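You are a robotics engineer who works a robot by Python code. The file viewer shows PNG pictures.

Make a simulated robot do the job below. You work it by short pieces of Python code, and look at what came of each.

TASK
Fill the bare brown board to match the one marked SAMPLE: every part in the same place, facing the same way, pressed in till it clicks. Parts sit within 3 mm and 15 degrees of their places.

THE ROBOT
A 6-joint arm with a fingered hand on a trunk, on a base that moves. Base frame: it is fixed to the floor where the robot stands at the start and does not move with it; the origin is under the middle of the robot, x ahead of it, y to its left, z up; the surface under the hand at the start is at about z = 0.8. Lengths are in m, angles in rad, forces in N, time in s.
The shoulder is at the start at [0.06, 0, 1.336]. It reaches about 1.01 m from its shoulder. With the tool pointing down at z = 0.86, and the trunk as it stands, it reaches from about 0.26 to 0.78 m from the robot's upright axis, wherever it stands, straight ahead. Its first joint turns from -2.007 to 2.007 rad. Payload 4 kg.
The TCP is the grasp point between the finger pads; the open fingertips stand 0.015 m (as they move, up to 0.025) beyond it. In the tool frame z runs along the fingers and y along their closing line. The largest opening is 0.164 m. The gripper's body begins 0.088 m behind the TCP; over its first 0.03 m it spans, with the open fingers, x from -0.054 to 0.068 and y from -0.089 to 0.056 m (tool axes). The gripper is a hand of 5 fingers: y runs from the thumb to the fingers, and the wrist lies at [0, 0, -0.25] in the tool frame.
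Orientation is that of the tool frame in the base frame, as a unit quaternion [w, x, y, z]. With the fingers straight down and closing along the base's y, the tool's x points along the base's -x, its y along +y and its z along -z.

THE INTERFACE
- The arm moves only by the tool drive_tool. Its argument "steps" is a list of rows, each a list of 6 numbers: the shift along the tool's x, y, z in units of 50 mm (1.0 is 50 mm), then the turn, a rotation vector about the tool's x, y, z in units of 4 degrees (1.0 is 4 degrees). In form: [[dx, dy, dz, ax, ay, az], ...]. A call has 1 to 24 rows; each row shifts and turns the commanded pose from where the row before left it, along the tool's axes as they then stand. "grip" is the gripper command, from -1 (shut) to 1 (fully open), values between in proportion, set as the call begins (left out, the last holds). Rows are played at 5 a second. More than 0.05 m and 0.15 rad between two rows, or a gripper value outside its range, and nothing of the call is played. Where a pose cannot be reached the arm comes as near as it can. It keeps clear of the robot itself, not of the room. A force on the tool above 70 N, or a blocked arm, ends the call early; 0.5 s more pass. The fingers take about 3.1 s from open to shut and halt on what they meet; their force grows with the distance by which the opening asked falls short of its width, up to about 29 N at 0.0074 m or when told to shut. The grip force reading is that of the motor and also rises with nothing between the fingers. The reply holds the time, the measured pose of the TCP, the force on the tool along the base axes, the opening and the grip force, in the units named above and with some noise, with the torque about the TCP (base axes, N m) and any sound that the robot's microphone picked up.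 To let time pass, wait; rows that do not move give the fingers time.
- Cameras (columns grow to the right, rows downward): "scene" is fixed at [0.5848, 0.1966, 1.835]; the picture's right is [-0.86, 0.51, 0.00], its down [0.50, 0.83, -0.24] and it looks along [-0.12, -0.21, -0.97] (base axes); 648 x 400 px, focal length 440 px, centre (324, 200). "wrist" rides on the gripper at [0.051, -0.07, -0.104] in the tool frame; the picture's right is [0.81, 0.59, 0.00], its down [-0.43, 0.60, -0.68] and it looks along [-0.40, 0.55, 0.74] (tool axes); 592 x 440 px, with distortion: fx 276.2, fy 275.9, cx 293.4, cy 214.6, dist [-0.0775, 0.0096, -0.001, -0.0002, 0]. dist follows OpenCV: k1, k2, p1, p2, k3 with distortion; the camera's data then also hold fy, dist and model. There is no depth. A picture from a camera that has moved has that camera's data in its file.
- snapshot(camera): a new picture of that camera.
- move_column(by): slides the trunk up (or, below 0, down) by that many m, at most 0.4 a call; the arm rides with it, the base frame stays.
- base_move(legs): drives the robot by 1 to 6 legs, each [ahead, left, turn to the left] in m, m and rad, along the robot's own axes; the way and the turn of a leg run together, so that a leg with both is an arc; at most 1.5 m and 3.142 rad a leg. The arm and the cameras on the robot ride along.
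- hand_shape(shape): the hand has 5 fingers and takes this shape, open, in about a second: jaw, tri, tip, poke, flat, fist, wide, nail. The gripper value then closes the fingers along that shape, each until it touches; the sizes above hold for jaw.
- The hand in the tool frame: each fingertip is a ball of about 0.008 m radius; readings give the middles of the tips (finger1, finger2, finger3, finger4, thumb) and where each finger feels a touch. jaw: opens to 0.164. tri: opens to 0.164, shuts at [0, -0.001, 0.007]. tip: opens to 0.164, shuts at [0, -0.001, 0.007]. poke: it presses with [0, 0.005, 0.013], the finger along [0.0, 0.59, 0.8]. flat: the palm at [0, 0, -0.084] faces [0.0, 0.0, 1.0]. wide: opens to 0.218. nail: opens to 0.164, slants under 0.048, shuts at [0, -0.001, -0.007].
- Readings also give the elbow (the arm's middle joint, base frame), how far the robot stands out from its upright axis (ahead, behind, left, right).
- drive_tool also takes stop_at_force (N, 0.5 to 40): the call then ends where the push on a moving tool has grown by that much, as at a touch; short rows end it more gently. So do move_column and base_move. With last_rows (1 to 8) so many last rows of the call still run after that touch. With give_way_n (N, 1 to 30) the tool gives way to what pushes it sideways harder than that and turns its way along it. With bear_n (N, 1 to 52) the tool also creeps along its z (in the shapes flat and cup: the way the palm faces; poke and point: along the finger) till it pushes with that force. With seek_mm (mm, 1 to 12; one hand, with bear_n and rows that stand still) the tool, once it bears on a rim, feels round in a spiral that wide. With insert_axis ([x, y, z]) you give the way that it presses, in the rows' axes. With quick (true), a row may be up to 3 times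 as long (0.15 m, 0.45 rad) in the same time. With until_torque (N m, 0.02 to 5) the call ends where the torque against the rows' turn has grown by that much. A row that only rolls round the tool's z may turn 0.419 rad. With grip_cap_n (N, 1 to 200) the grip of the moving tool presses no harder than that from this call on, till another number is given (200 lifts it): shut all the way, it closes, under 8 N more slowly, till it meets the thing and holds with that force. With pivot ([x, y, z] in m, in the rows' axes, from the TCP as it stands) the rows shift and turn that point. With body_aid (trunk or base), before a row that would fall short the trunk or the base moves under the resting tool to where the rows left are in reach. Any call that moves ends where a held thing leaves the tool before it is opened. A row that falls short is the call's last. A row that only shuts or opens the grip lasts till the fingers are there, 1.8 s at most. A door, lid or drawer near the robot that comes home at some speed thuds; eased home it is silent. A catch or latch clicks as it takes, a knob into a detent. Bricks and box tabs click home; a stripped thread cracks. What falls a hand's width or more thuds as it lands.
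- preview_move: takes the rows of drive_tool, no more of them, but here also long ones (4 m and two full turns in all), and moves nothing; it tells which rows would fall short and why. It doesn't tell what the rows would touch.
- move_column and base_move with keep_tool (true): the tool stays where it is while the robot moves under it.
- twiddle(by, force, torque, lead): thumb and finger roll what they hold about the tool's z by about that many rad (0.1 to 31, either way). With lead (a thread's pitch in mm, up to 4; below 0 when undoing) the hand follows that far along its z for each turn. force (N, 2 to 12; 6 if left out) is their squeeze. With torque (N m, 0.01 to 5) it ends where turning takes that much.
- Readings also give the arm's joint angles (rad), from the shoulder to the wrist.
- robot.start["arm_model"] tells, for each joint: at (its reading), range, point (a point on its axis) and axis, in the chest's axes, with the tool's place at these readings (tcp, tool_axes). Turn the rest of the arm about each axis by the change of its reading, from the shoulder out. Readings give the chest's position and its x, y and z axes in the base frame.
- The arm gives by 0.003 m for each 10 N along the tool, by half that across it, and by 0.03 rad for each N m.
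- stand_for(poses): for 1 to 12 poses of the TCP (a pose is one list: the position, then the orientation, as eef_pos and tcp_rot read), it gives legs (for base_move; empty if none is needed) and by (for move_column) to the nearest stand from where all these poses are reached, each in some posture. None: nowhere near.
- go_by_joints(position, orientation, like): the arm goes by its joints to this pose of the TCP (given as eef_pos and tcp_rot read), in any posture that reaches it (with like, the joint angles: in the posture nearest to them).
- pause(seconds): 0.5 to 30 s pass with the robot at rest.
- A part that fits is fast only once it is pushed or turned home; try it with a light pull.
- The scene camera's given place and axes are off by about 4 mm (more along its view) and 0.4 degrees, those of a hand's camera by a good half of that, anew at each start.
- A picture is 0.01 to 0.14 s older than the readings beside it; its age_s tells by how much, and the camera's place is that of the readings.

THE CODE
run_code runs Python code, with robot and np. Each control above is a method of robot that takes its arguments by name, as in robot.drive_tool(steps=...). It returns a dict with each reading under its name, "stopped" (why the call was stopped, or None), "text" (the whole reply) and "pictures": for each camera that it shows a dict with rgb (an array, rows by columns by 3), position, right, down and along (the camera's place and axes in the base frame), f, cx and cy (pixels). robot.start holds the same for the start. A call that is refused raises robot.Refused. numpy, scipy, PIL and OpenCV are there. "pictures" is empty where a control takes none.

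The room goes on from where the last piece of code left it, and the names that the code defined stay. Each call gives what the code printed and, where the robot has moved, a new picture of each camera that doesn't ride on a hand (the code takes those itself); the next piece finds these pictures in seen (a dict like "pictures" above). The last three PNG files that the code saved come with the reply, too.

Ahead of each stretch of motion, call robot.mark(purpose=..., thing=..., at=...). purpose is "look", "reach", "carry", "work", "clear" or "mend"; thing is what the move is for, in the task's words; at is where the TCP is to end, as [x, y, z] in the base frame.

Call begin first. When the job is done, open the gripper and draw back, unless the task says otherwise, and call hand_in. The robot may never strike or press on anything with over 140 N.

Request:
begin()

```text
The code runs in /workdir/runs/start0.
t: 0.0
eef_pos: [0.399, -0.2932, 1.057]
tcp_rot: [-0.001, -0.001, 1.0, 0.001]
wrist_force: [-0.7, 0.2, 0.4]
moment: [0.0, 0.0, 0.01]
width: 0.1641
grasp_force: 0.0
shape: jaw
fingertips: [[0.0847, -0.0277, 0.007], [0.0533, 0.073, 0.0073], [-0.053, 0.0734, 0.0076], [-0.0843, -0.0282, 0.0067], [-0.0004, -0.09, 0.0071]]
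joint angles: [0.714, 0.485, 0.0, 2.091, 0.0, 0.564, -2.285]
elbow: [0.2144, -0.1323, 1.6318]
trunk travel left (down, up): [-0.864, 0.126]
robot x, y, heading: [0.0034, -0.0038, 0.002]
stands out: [0.497, 0.308, 0.308, 0.393]
chest position: [0.0011, -0.0001, 1.3349]
chest axes: [[1.0, 0.0, -0.001], [0.0, 1.0, 0.0003], [0.001, -0.0003, 1.0]]
at 0 s; pictures: scene
```

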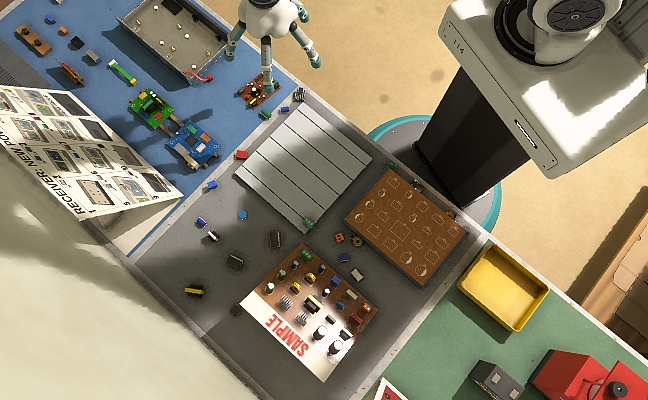

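```python
import numpy as np, cv2, json
from PIL import Image
st=robot.start
print(st.keys())
for k,v in st.items():
    if k not in('pictures','text'): print(k,v)
print({k:{kk:(vv if kk!='rgb' else vv.shape) for kk,vv in v.items()} for k,v in st['pictures'].items()})
s=robot.snapshot(camera='scene'); w=robot.snapshot(camera='wrist')
print(w.keys())
W=w['pictures']['wrist']; S=s['pictures']['scene']
print({k:v for k,v in W.items() if k!='rgb'})
def save(a,name,sc=1):
    im=Image.fromarray(a)
    if sc!=1: im=im.resize((int(im.width*sc),int(im.height*sc)),Image.LANCZOS)
    im.save(name)
save(W['rgb'],'w0.png',2)
save(S['rgb'][140:400,170:500],'s0.png',4)
```

```text
dict_keys(['stopped', 'text', 't', 'eef_pos', 'tcp_rot', 'wrist_force', 'moment', 'width', 'grasp_force', 'shape', 'fingertips', 'joint angles', 'elbow', 'trunk travel left (down, up)', 'robot x, y, heading', 'stands out', 'chest position', 'chest axes', 'pictures', 'arm_model'])
stopped None
t 0.0
eef_pos [0.399, -0.2932, 1.057]
tcp_rot [-0.001, -0.001, 1.0, 0.001]
wrist_force [-0.7, 0.2, 0.4]
moment [0.0, 0.0, 0.01]
width 0.1641
grasp_force 0.0
shape jaw
fingertips [[0.0847, -0.0277, 0.007], [0.0533, 0.073, 0.0073], [-0.053, 0.0734, 0.0076], [-0.0843, -0.0282, 0.0067], [-0.0004, -0.09, 0.0071]]
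joint angles [0.714, 0.485, 0.0, 2.091, 0.0, 0.564, -2.285]
elbow [0.2144, -0.1323, 1.6318]
trunk travel left (down, up) [-0.864, 0.126]
robot x, y, heading [0.0034, -0.0038, 0.002]
stands out [0.497, 0.308, 0.308, 0.393]
chest position [0.0011, -0.0001, 1.3349]
chest axes [[1.0, 0.0, -0.001], [0.0, 1.0, 0.0003], [0.001, -0.0003, 1.0]]
arm_model {'at': [0.71332, 0.48573, 0.0, 2.09143, -0.00017, 0.56444, -2.28394], 'range': [[-1.95477, 1.95477], [-0.31416, 2.70526], [0.0, 0.0], [0.03491, 2.56563], [-2.86234, 2.86234], [-1.41372, 1.41372], [-3.00197, 3.00197]], 'point': [[0.0588, 0.0004, -0.0996], [0.0587, 0.0004, 0.0004], [0.096, -0.0319, 0.094], [0.209, -0.1298, 0.2943], [0.2863, -0.1966, 0.206], [0.3977, -0.2929, -0.0261], [0.3978, -0.293, -0.0961]], 'axis': [[0.001, -0.0003, -1.0], [0.6543, 0.7562, 0.0004], [0.0, 0.0, 0.0], [0.6543, 0.7562, 0.0004], [0.4053, -0.3503, -0.8444], [0.6542, 0.7563, 0.0003], [0.001, -0.0004, -1.0]], 'slides': [False, False, False, False, False, False, False], 'tcp': [0.398, -0.293, -0.2761], 'tool_axes': [[-1.0, -0.0001, -0.001], [-0.0001, 1.0, -0.0004], [0.001, -0.0004, -1.0]]}
{'scene': {'position': array([0.5848, 0.1966, 1.835 ]), 'right': array([-0.8583,  0.5132,  0.    ]), 'down': array([ 0.4981,  0.833 , -0.2408]), 'along': array([-0.1236, -0.2067, -0.9706]), 'f': 439.8, 'cx': 324.0, 'cy': 200.0, 'age_s': 0.072, 'rgb': (400, 648, 3)}, 'wrist': {'position': array([ 0.3505, -0.3634,  1.1623]), 'right': array([-0.8095,  0.587 ,  0.0013]), 'down': array([0.4325, 0.595 , 0.6775]), 'along': array([ 0.3969,  0.549 , -0.7356]), 'f': 276.2, 'cx': 293.4, 'cy': 214.6, 'fy': 275.9, 'dist': array([-0.0775,  0.0096, -0.001 , -0.0002,  0.    ]), 'model': 'radial', 'age_s': 0.09, 'rgb': (440, 592, 3)}}
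dict_keys(['stopped', 'text', 'taken', 'pictures'])
{'position': array([ 0.3505, -0.3634,  1.1623]), 'right': array([-0.8095,  0.587 ,  0.0013]), 'down': array([0.4325, 0.595 , 0.6775]), 'along': array([ 0.3969,  0.549 , -0.7356]), 'f': 276.2, 'cx': 293.4, 'cy': 214.6, 'fy': 275.9, 'dist': array([-0.0775,  0.0096, -0.001 , -0.0002,  0.    ]), 'model': 'radial', 'age_s': 0.09}
at 0 s; pictures: w0.png, s0.png
```

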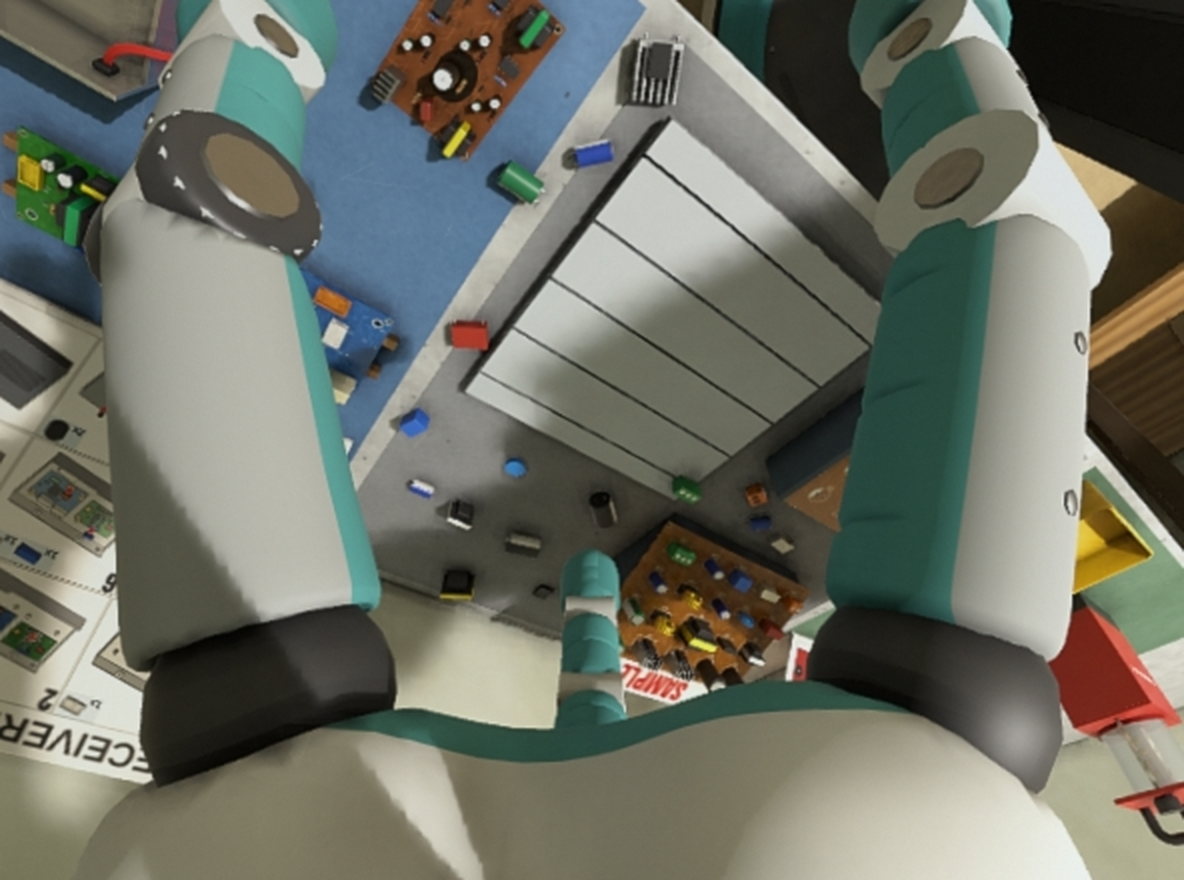

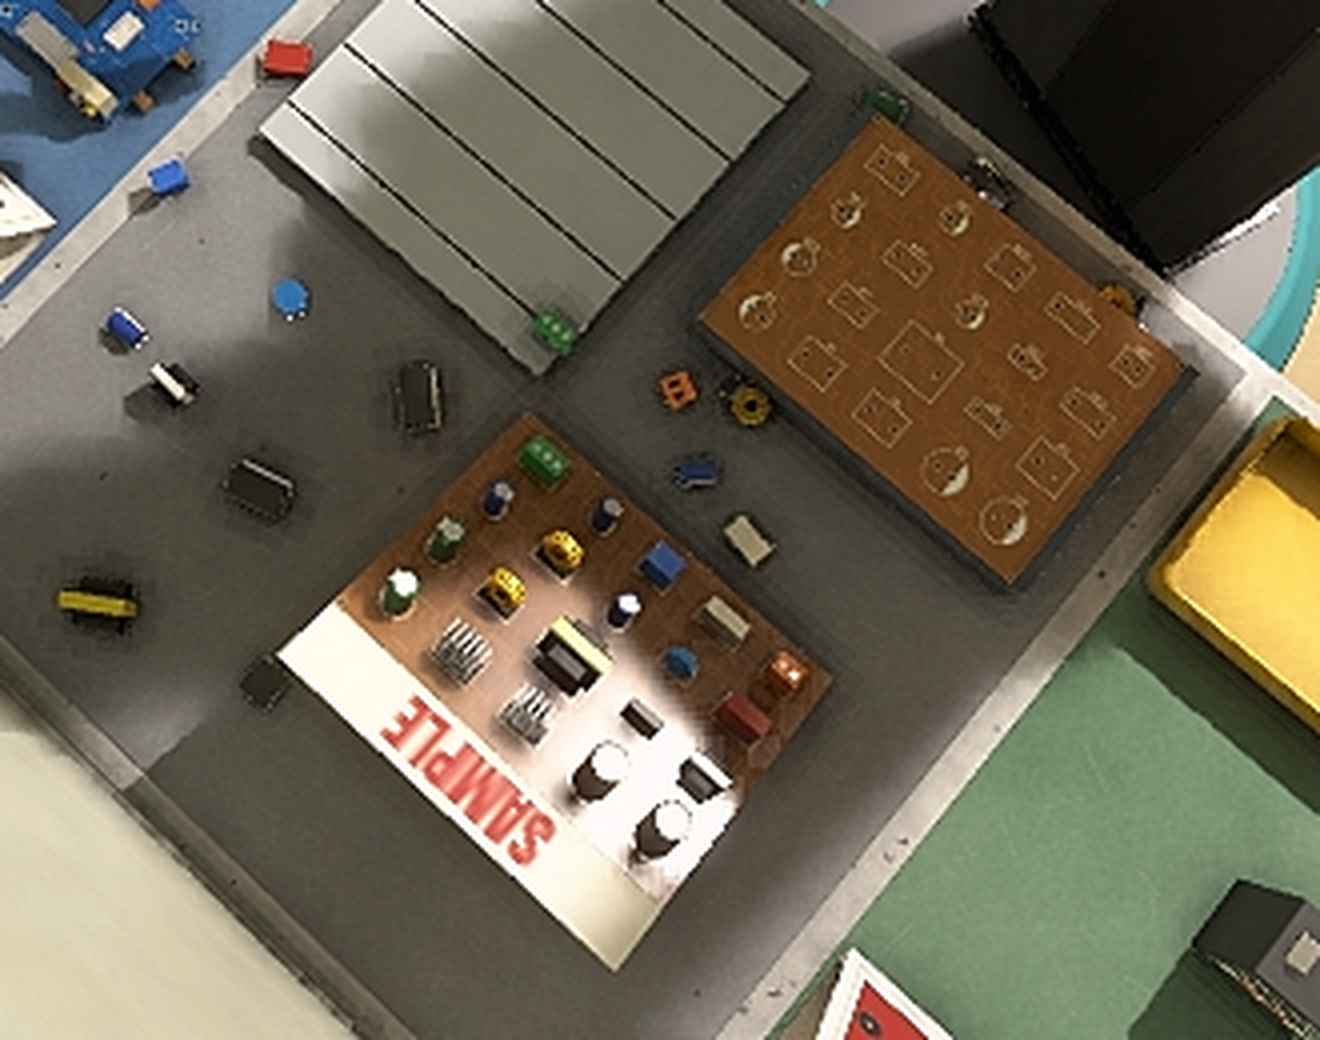

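```python
def snap(cam,n=1):
    ims=[];P=None
    for i in range(n):
        P=robot.snapshot(camera=cam)['pictures'][cam]; ims.append(P['rgb'].astype(np.float32))
    P=dict(P); P['avg']=np.mean(ims,0); P['rgb']=np.clip(P['avg']+.5,0,255).astype(np.uint8)
    return P
def proj(P,X):
    X=np.asarray(X,float); d=X-P['position']
    x=d@P['right']; y=d@P['down']; z=d@P['along']
    x=x/z;y=y/z
    if 'dist' in P:
        k1,k2,p1,p2,k3=P['dist']; r2=x*x+y*y; f=1+k1*r2+k2*r2*r2+k3*r2**3
        x,y=x*f+2*p1*x*y+p2*(r2+2*x*x), y*f+p1*(r2+2*y*y)+2*p2*x*y
    return np.stack([P['f']*x+P['cx'],P.get('fy',P['f'])*y+P['cy']],-1)
def ray(P,u,v):
    x=(u-P['cx'])/P['f']; y=(v-P['cy'])/P.get('fy',P['f'])
    if 'dist' in P:
        k1,k2,p1,p2,k3=P['dist']; x0,y0=x,y
        for i in range(30):
            r2=x*x+y*y; f=1+k1*r2+k2*r2*r2+k3*r2**3
            x=(x0-2*p1*x*y-p2*(r2+2*x*x))/f; y=(y0-p1*(r2+2*y*y)-2*p2*x*y)/f
    d=x*P['right']+y*P['down']+P['along']; return d/np.linalg.norm(d)
def back(P,u,v,z):
    d=ray(P,u,v); return P['position']+d*(z-P['position'][2])/d[2]
def rect(P,x0,x1,y0,y1,z,res=0.0005,grid=0.05,gamma=1.0):
    # image: up = +x, left=+y
    xs=np.arange(x1,x0,-res); ys=np.arange(y1,y0,-res)
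    X,Y=np.meshgrid(xs,ys,indexing='ij')
    uv=proj(P,np.stack([X,Y,np.full_like(X,z)],-1)).astype(np.float32)
    im=cv2.remap(P.get('avg',P['rgb']).astype(np.float32),uv[...,0],uv[...,1],cv2.INTER_CUBIC)
    im=(255*(np.clip(im,0,255)/255)**gamma).astype(np.uint8).copy()
    if grid:
        for x in np.arange(np.ceil(x0/grid)*grid,x1,grid):
            r=int(round((x1-x)/res)); cv2.line(im,(0,r),(12,r),(255,255,0),1); cv2.putText(im,'%.3f'%x,(14,r+4),0,0.4,(255,255,0),1)
            for y in np.arange(np.ceil(y0/grid)*grid,y1,grid):
                c=int(round((y1-y)/res)); cv2.drawMarker(im,(c,r),(0,255,255),0,5,1)
        for y in np.arange(np.ceil(y0/grid)*grid,y1,grid):
            c=int(round((y1-y)/res)); cv2.line(im,(c,0),(c,12),(255,255,0),1); cv2.putText(im,'%.3f'%y,(c-20,24),0,0.4,(255,255,0),1)
    return im
S0=snap('scene',16); W0=snap('wrist',12)
save(rect(S0,0.2,0.9,-0.35,0.4,0.8,0.0005,gamma=0.7),'r0.png')
save(S0['rgb'],'s0.png',2.5)
save(W0['rgb'][0:360,170:420],'w0.png',4)
```

```text
at 0 s; pictures: r0.png, s0.png, w0.png
```

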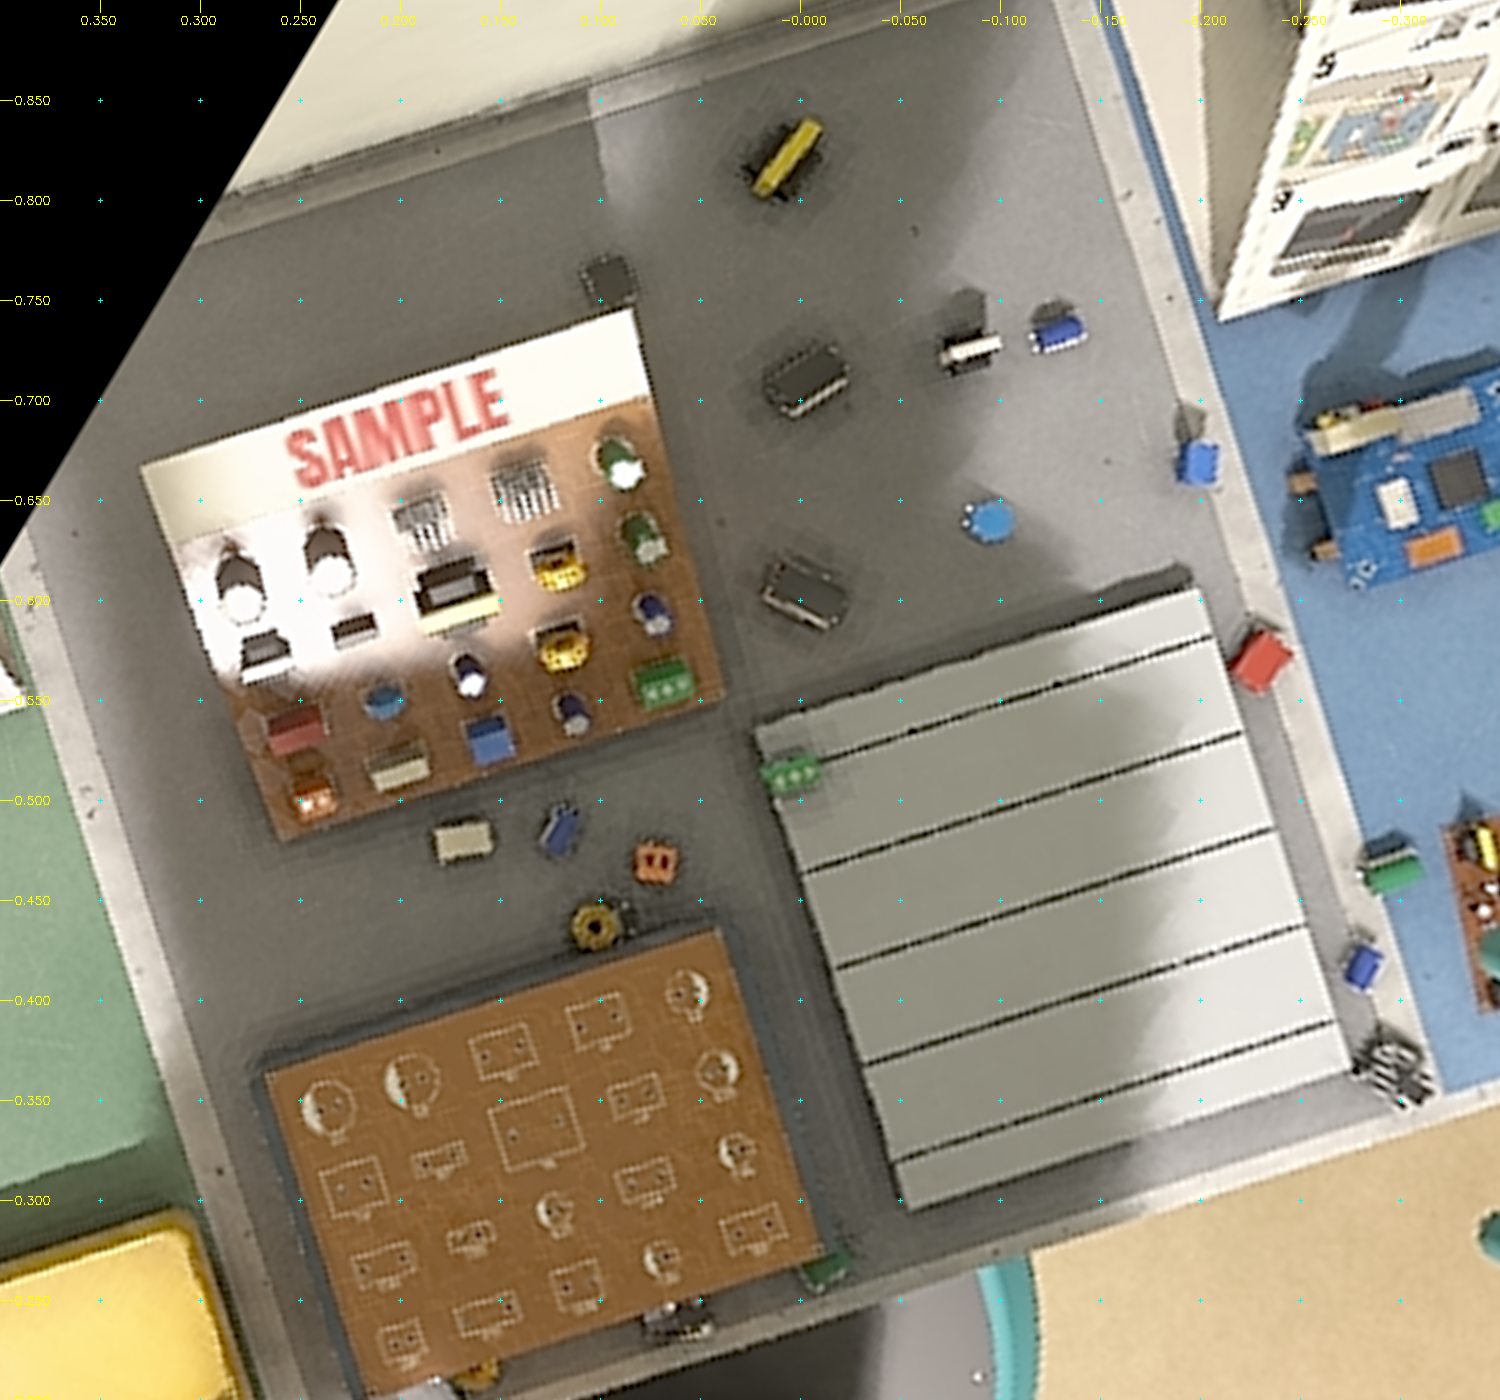

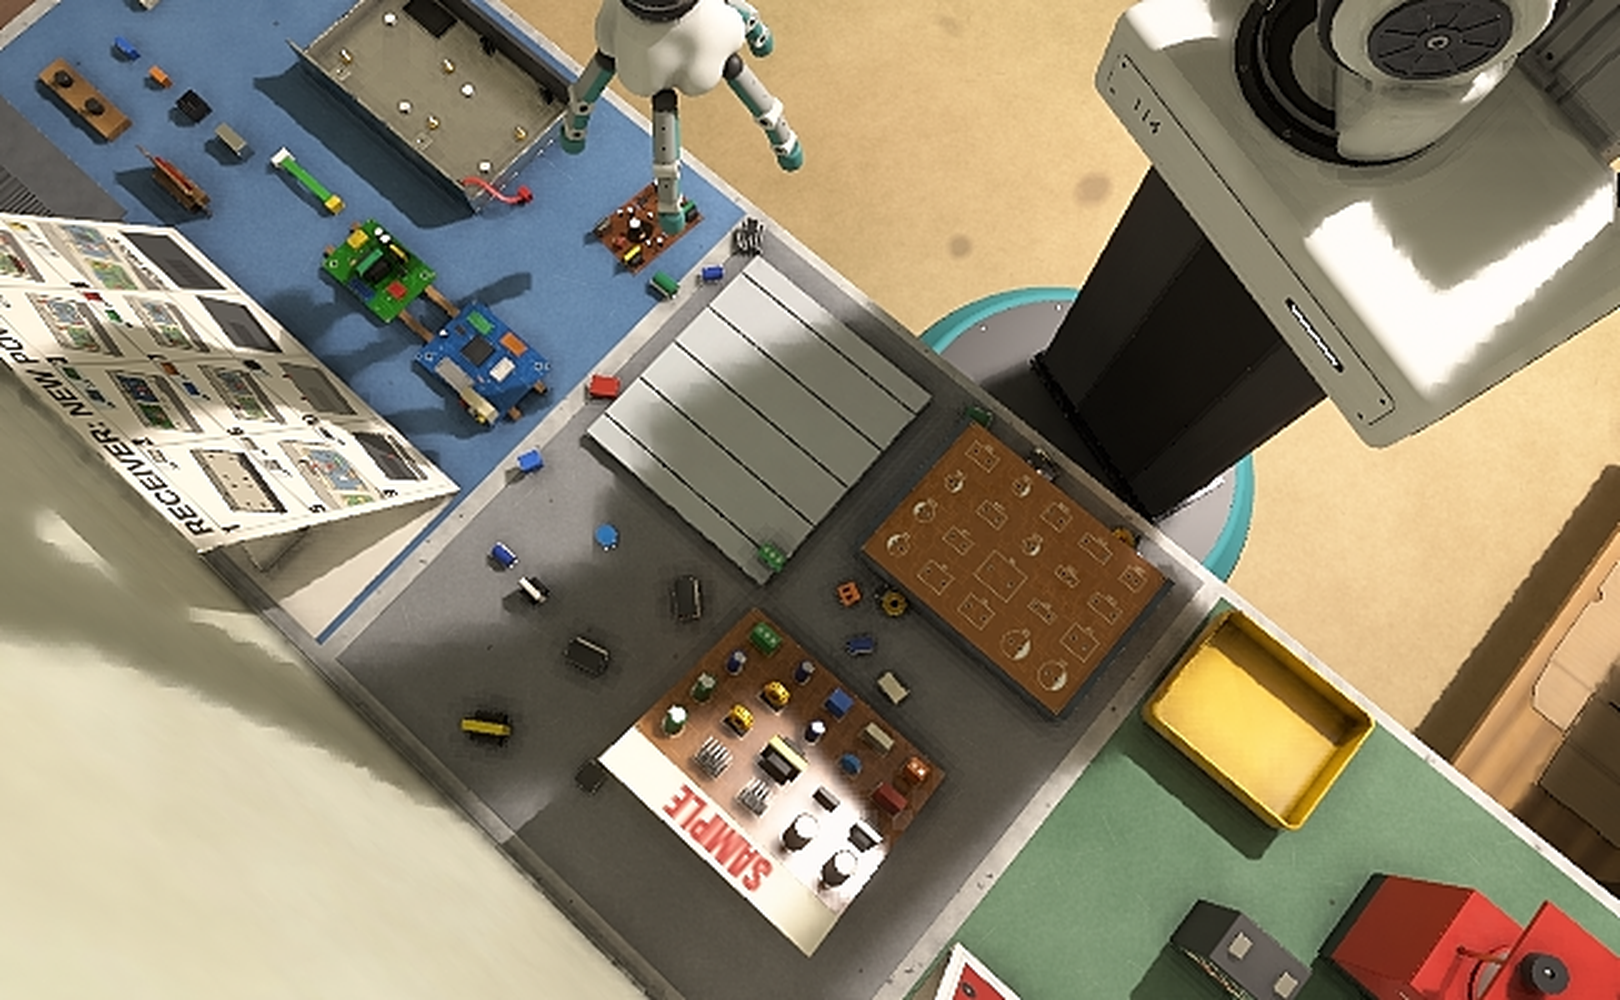

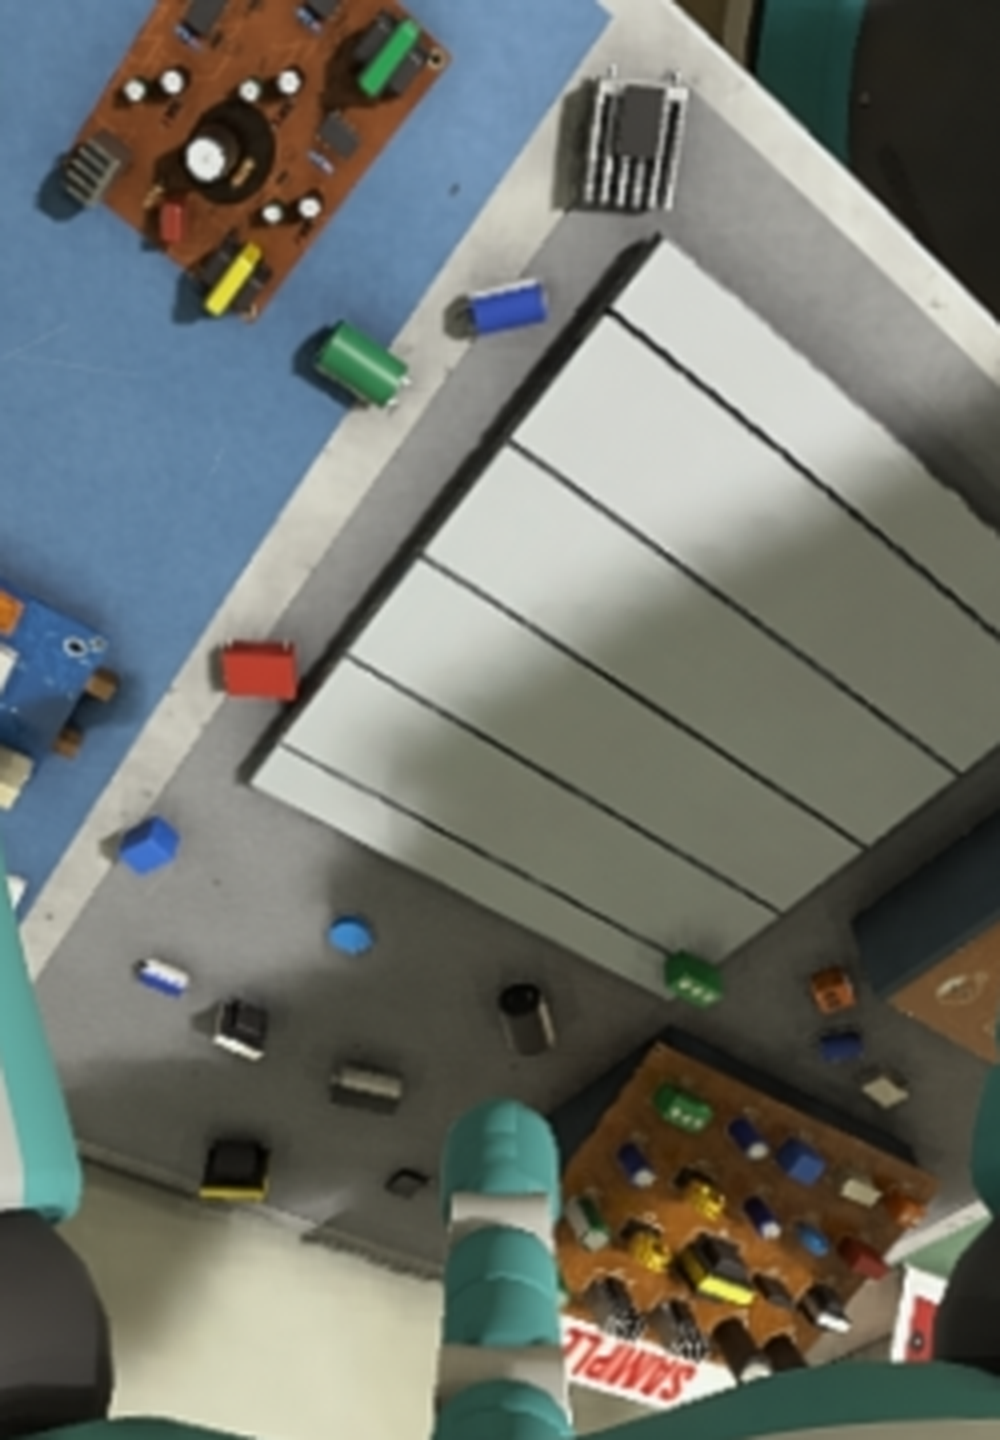

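```python
import time
robot.mark(purpose='reach',thing='parts for the board',at=[0.399,-0.293,1.057])
r=robot.hand_shape(shape='tip')
print(r['text'])
W1=snap('wrist',4);S1=snap('scene',6)
save(W1['rgb'],'w0.png',2)
save(S1['rgb'][0:130,180:380],'s0.png',6)
```

```text
t: 0.9
eef_pos: [0.3993, -0.293, 1.0572]
tcp_rot: [-0.001, -0.001, 1.0, 0.001]
wrist_force: [-0.3, 1.2, -0.6]
moment: [-0.01, 0.03, -0.03]
width: 0.1641
grasp_force: 0.0
shape: tip
fingertips: [[0.1083, -0.0347, -0.0061], [0.0533, 0.073, 0.0073], [-0.053, 0.0734, 0.0076], [-0.108, -0.0354, -0.0071], [-0.0004, -0.09, 0.0071]]
joint angles: [0.712, 0.485, 0.0, 2.091, -0.002, 0.565, -2.283]
elbow: [0.2144, -0.1323, 1.6318]
trunk travel left (down, up): [-0.864, 0.126]
robot x, y, heading: [0.0034, -0.0038, 0.002]
stands out: [0.522, 0.308, 0.308, 0.393]
chest position: [0.0011, -0.0001, 1.3349]
chest axes: [[1.0, 0.0, -0.001], [0.0, 1.0, 0.0003], [0.001, -0.0003, 1.0]]
at 1 s; pictures: scene, w0.png, s0.png
```

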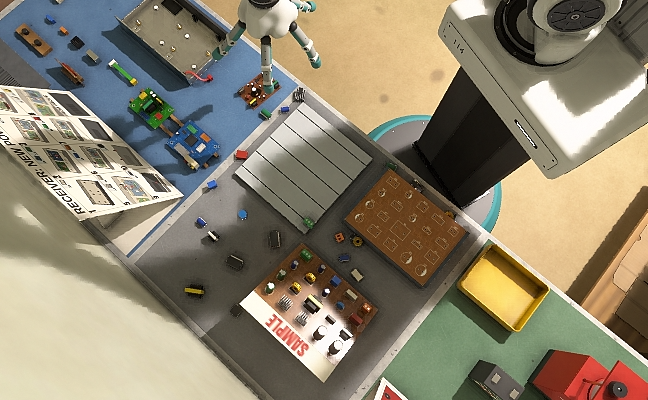

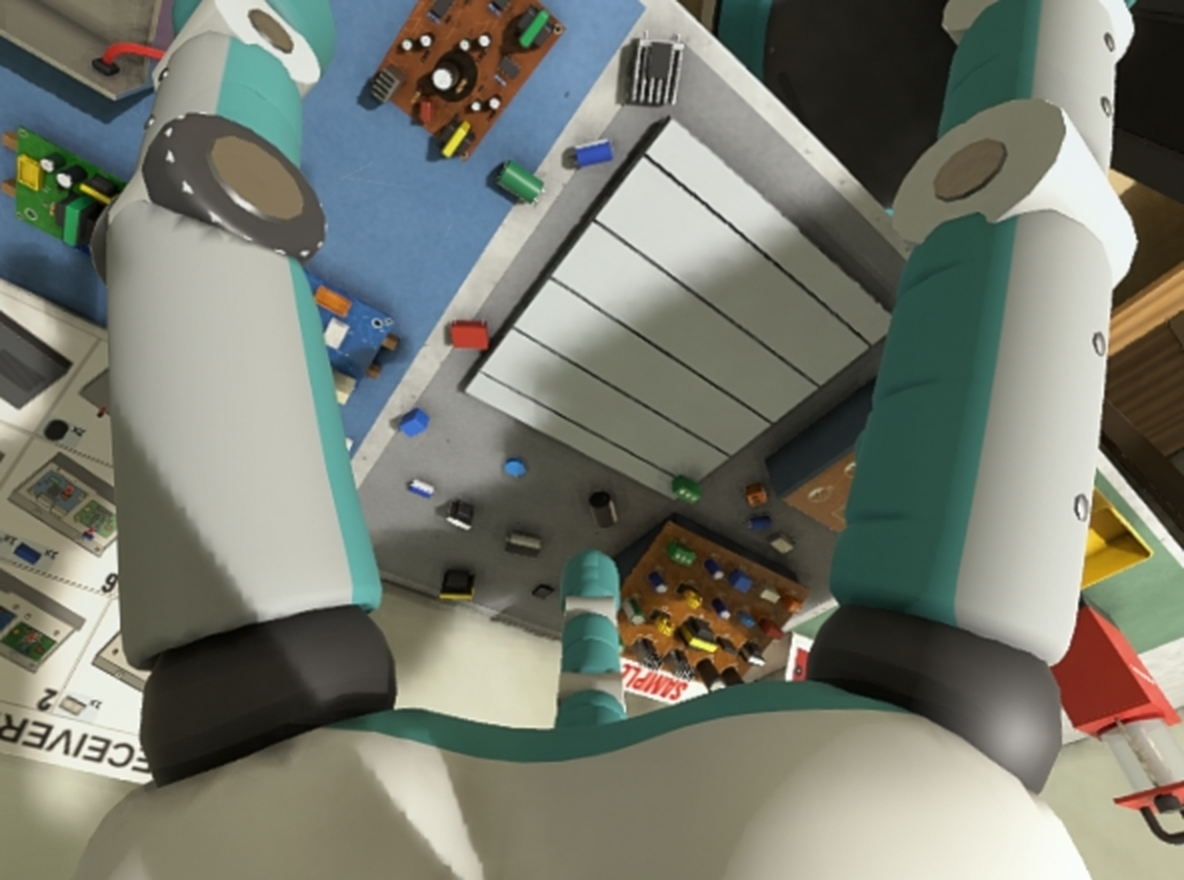

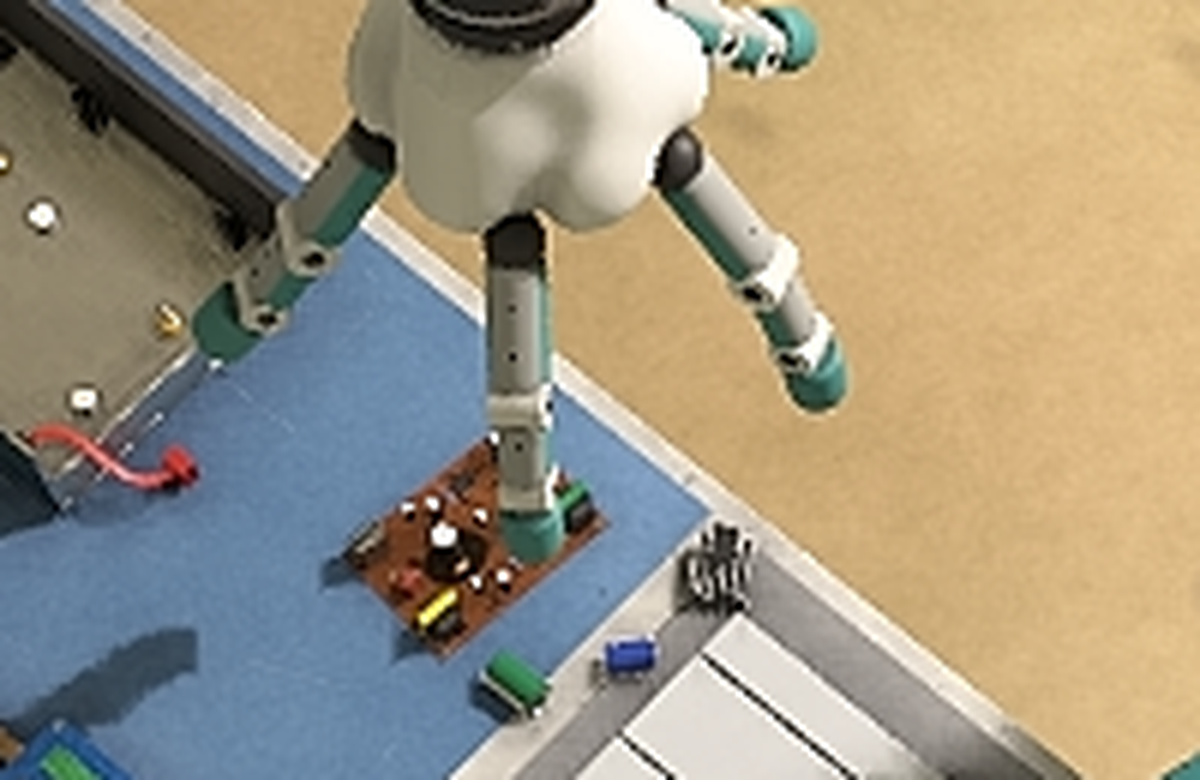

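```python
from scipy.spatial.transform import Rotation as Rot, Slerp
import pickle
def q2R(q): return Rot.from_quat([q[1],q[2],q[3],q[0]]).as_matrix()
def R2q(R):
    q=Rot.from_matrix(R).as_quat(); return [q[3],q[0],q[1],q[2]]
def Rz(d): return Rot.from_euler('z',d,degrees=True).as_matrix()
def Rx(d): return Rot.from_euler('x',d,degrees=True).as_matrix()
def Ry(d): return Rot.from_euler('y',d,degrees=True).as_matrix()
RD=np.diag([-1.,1,-1])
def Rdown(yaw): return Rz(yaw)@RD     # yaw=0: tool y along base +y
class G: pass
g=G(); g.last=r; g.p=np.array([0.3992,-0.2931,1.0571]); g.R=RD.copy(); g.pics={'S0':S0,'W0':W0}
def meas(r=None):
    r=r or g.last; return np.array(r['eef_pos']),q2R(r['tcp_rot'])
def wid2grip(w): return float(np.clip(2*w/0.164-1,-1,1))
def path(way,v=0.035,w=0.12,p0=None,R0=None,nmin=2,rnd=0.0):
    """way: list of (p,R); smooth time law along the polyline; returns poses"""
    P=[np.array(g.p if p0 is None else p0,float)]+[np.array(a,float) for a,b in way]
    Rs=[g.R if R0 is None else R0]+[b for a,b in way]
    c=[0]
    for i in range(len(P)-1):
        c.append(c[-1]+max(np.linalg.norm(P[i+1]-P[i])/v,Rot.from_matrix(Rs[i].T@Rs[i+1]).magnitude()/w,1e-6))
    c=np.array(c); n=max(nmin,int(np.ceil(c[-1]+1.5)))
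    sp=np.ones(n)
    if n>=5: sp[0]=.45;sp[1]=.85;sp[-2]=.75;sp[-1]=.35
    elif n>=3: sp[0]=.6;sp[-1]=.5
    s=np.cumsum(sp)/sp.sum()*c[-1]; s[-1]=c[-1]; s=np.minimum(s,c[-1])
    sl=Slerp(c,Rot.from_matrix(np.array(Rs)))
    pp=np.stack([np.interp(s,c,np.array(P)[:,k]) for k in range(3)],1)
    if len(P)>2 and n>=5:
        q=np.vstack([P[0],pp]); sm=q.copy(); sm[1:-1]=0.2*q[:-2]+0.6*q[1:-1]+0.2*q[2:]; pp=sm[1:]
    return list(zip(pp,sl(s).as_matrix()))
def rows_of(poses,p0=None,R0=None):
    p=np.array(g.p if p0 is None else p0); R=g.R if R0 is None else R0; rows=[]
    for q,Q in poses:
        rows.append([float(x) for x in np.r_[R.T@(q-p)/0.05, np.degrees(Rot.from_matrix(R.T@Q).as_rotvec())/4]]); p,R=q,Q
    return rows
def brief(r,tips=False):
    p,R=meas(r); e=np.degrees(Rot.from_matrix(R@g.R.T).as_rotvec())
    print('t',r['t'],'p',p,'err mm',np.round((p-g.p)*1e3,1),'deg',np.round(e,2),'F',r['wrist_force'],'w',r['width'],'gf',r['grasp_force'],'stop',r['stopped'])
    known=('t:','eef_pos','tcp_rot','wrist_force','width','grasp_force','shape','fingertips','joint angles','elbow','trunk','robot x','stands out','chest','moment')
    for l in r['text'].split('\n'):
        if not l.startswith(known): print('   ',l)
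    if tips: print('    tips',r['fingertips'],'q',r['joint angles'])
def play(poses,tips=False,quiet=False,**kw):
    for i in range(0,len(poses),24):
        ch=poses[i:i+24]
        r=robot.drive_tool(steps=rows_of(ch),**kw); g.last=r
        if r['stopped']:
            brief(r,tips); g.p,g.R=meas(r); return r
        g.p,g.R=np.array(ch[-1][0]),ch[-1][1]
    if not quiet: brief(r,tips)
    return r
def move(p,R=None,via=(),v=0.035,w=0.12,nmin=2,hold=0,**kw):
    R=g.R if R is None else R
    ps=path(list(via)+[(p,R)],v,w,nmin=nmin); ps+= [ps[-1]]*hold
    return play(ps,**kw)
def shot(name,n=6,cam='wrist'):
    time.sleep(0.25)
    P=snap(cam,n); P['r']={k:v for k,v in g.last.items() if k not in('pictures',)}; P['cmd']=(g.p.copy(),g.R.copy()); g.pics[name]=P; return P
def crop(P,u0,u1,v0,v1,sc,name,gamma=1.0,ticks=20):
    a=P['avg'][v0:v1,u0:u1]
    a=cv2.resize(a,None,fx=sc,fy=sc,interpolation=cv2.INTER_CUBIC)
    a=(255*(np.clip(a,0,255)/255)**gamma).astype(np.uint8).copy()
    if ticks:
        for u in range(int(np.ceil(u0/ticks)*ticks),u1,ticks):
            c=int((u-u0+.5)*sc); cv2.line(a,(c,0),(c,8),(255,255,0),1); cv2.putText(a,str(u),(c-12,20),0,0.4,(255,255,0),1)
        for v in range(int(np.ceil(v0/ticks)*ticks),v1,ticks):
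            c=int((v-v0+.5)*sc); cv2.line(a,(0,c),(8,c),(255,255,0),1); cv2.putText(a,str(v),(10,c+4),0,0.4,(255,255,0),1)
    if name: save(a,name)
    return a
robot.mark(purpose='look',thing='bare brown board',at=[0.31,0.10,0.95])
r=move([0.31,0.10,0.95],Rdown(0),tips=True)
A=shot('A'); crop(A,0,592,0,440,2.5,'w0.png',0.8)
S1=shot('SA',6,'scene')
```

```text
t 3.4 p [ 0.3357 -0.0093  0.9797] err mm [  25.7 -109.3   29.7] deg [0.   0.11 0.11] F [-1.6, -0.2, -0.2] w 0.1639 gf 0.1 stop None
    out of reach, approached as far as the arm can: row 10 (row 10: joint 3 at its end (1 is at the shoulder); short by 0.011 m and 0.0 rad)
    joints allow a turn about the tool's z of: [4.712, -1.396]
    tips [[0.1128, -0.0372, -0.0108], [0.0533, 0.073, 0.0073], [-0.053, 0.0734, 0.0076], [-0.1127, -0.0374, -0.0108], [-0.0004, -0.09, 0.0071]] q [0.033, 0.485, 0.0, 2.562, -0.016, 0.096, -1.588]
at 3 s; pictures: scene, w0.png
```

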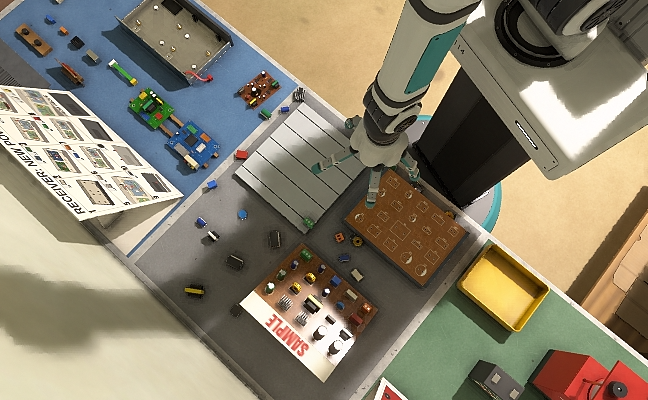

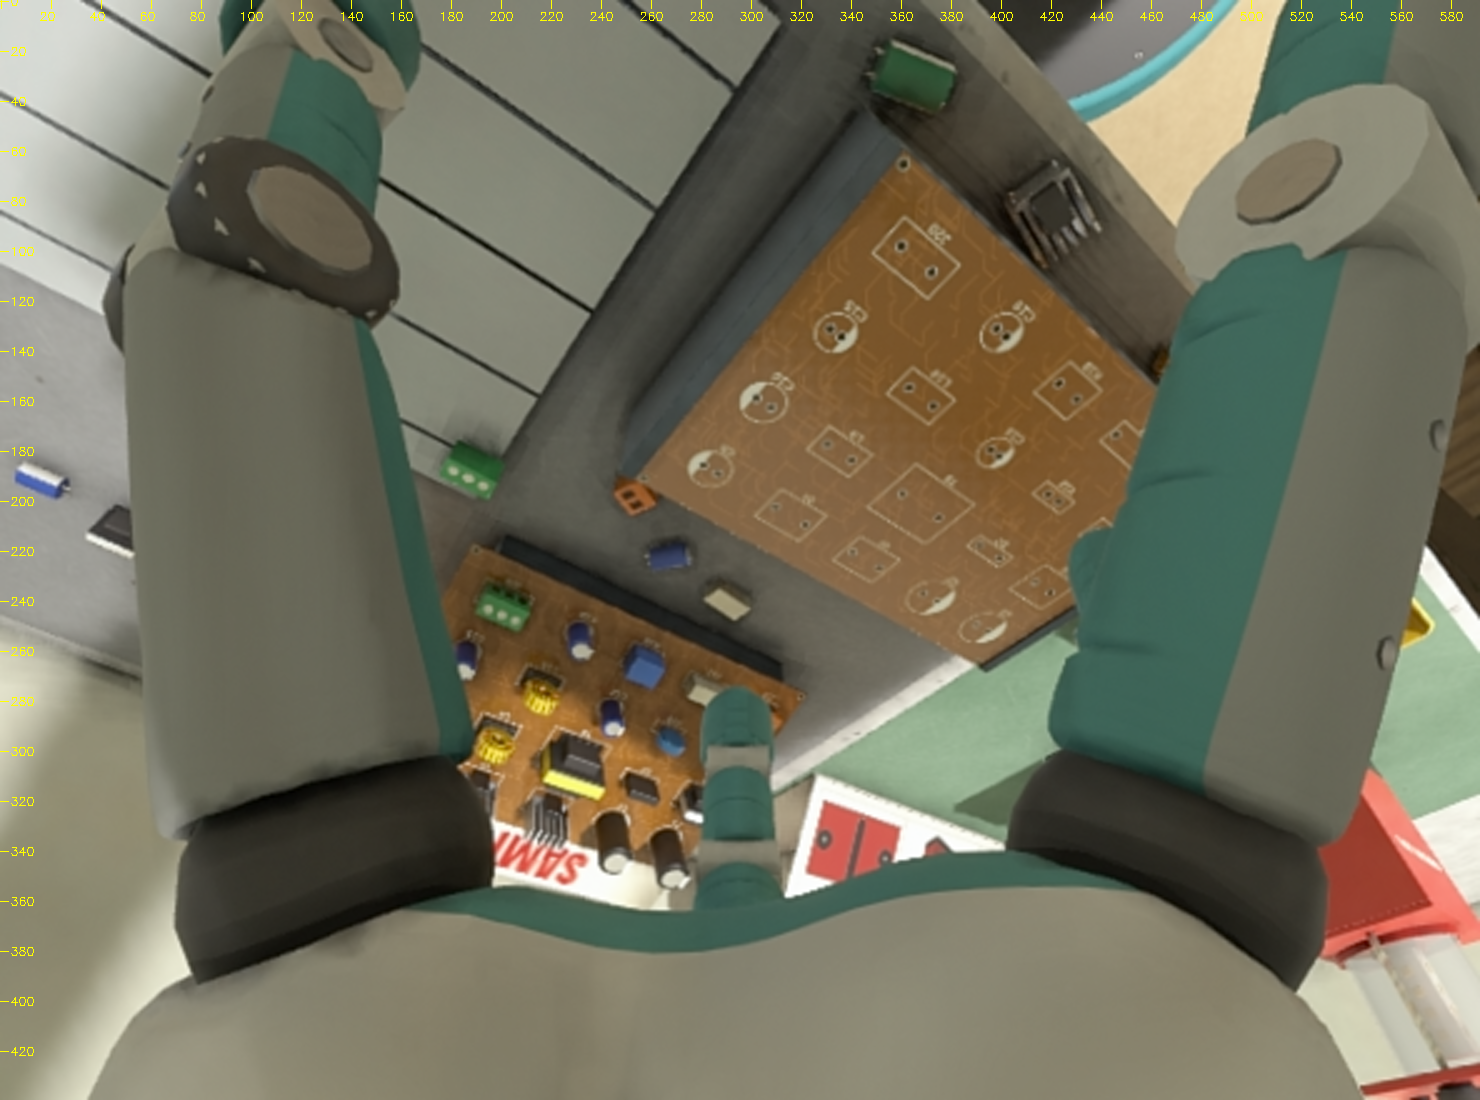

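```python
g.p,g.R=meas(); g.R=Rdown(0)
def tri(obs):
    M=np.zeros((3,3));b=np.zeros(3)
    for P,u,v in obs:
        d=ray(P,u,v); Q=np.eye(3)-np.outer(d,d); M+=Q; b+=Q@P['position']
    X=np.linalg.solve(M,b)
    return X,[np.round(proj(P,X)-[u,v],1) for P,u,v in obs]
crop(A,230,480,20,280,6,'a.png',0.8,10)
crop(S0,330,480,150,300,9,'b.png',0.8,10)
crop(A,160,330,160,370,7,'c.png',0.8,10)
am=robot.start['arm_model']
JP=np.array(am['point']);JA=np.array(am['axis']);JQ=np.array(am['at']);JR=np.array(am['range'])
def fk_chest(q):
    R=np.eye(3);t=np.zeros(3);pts=[]
    for i in range(7):
        pts.append(R@JP[i]+t)
        if i==2: continue
        Ri=Rot.from_rotvec(JA[i]/np.linalg.norm(JA[i])*(q[i]-JQ[i])).as_matrix()
        t=R@(JP[i]-Ri@JP[i])+t; R=R@Ri
    return R@np.array(am['tcp'])+t, R@np.array(am['tool_axes']).T, pts
r=g.last; p,R,pts=fk_chest(r['joint angles']); print(p+r['chest position'],r['eef_pos'],R.round(3),r['chest position'],r['trunk travel left (down, up)'])
```

```text
[ 0.33583963 -0.00692191  0.98015687] [0.3357, -0.0093, 0.9797] [[-1.    -0.    -0.   ]
 [-0.     1.    -0.002]
 [ 0.    -0.002 -1.   ]] [0.0013, 0.0022, 1.3343] [-0.864, 0.126]
at 3 s; pictures: a.png, b.png, c.png
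```

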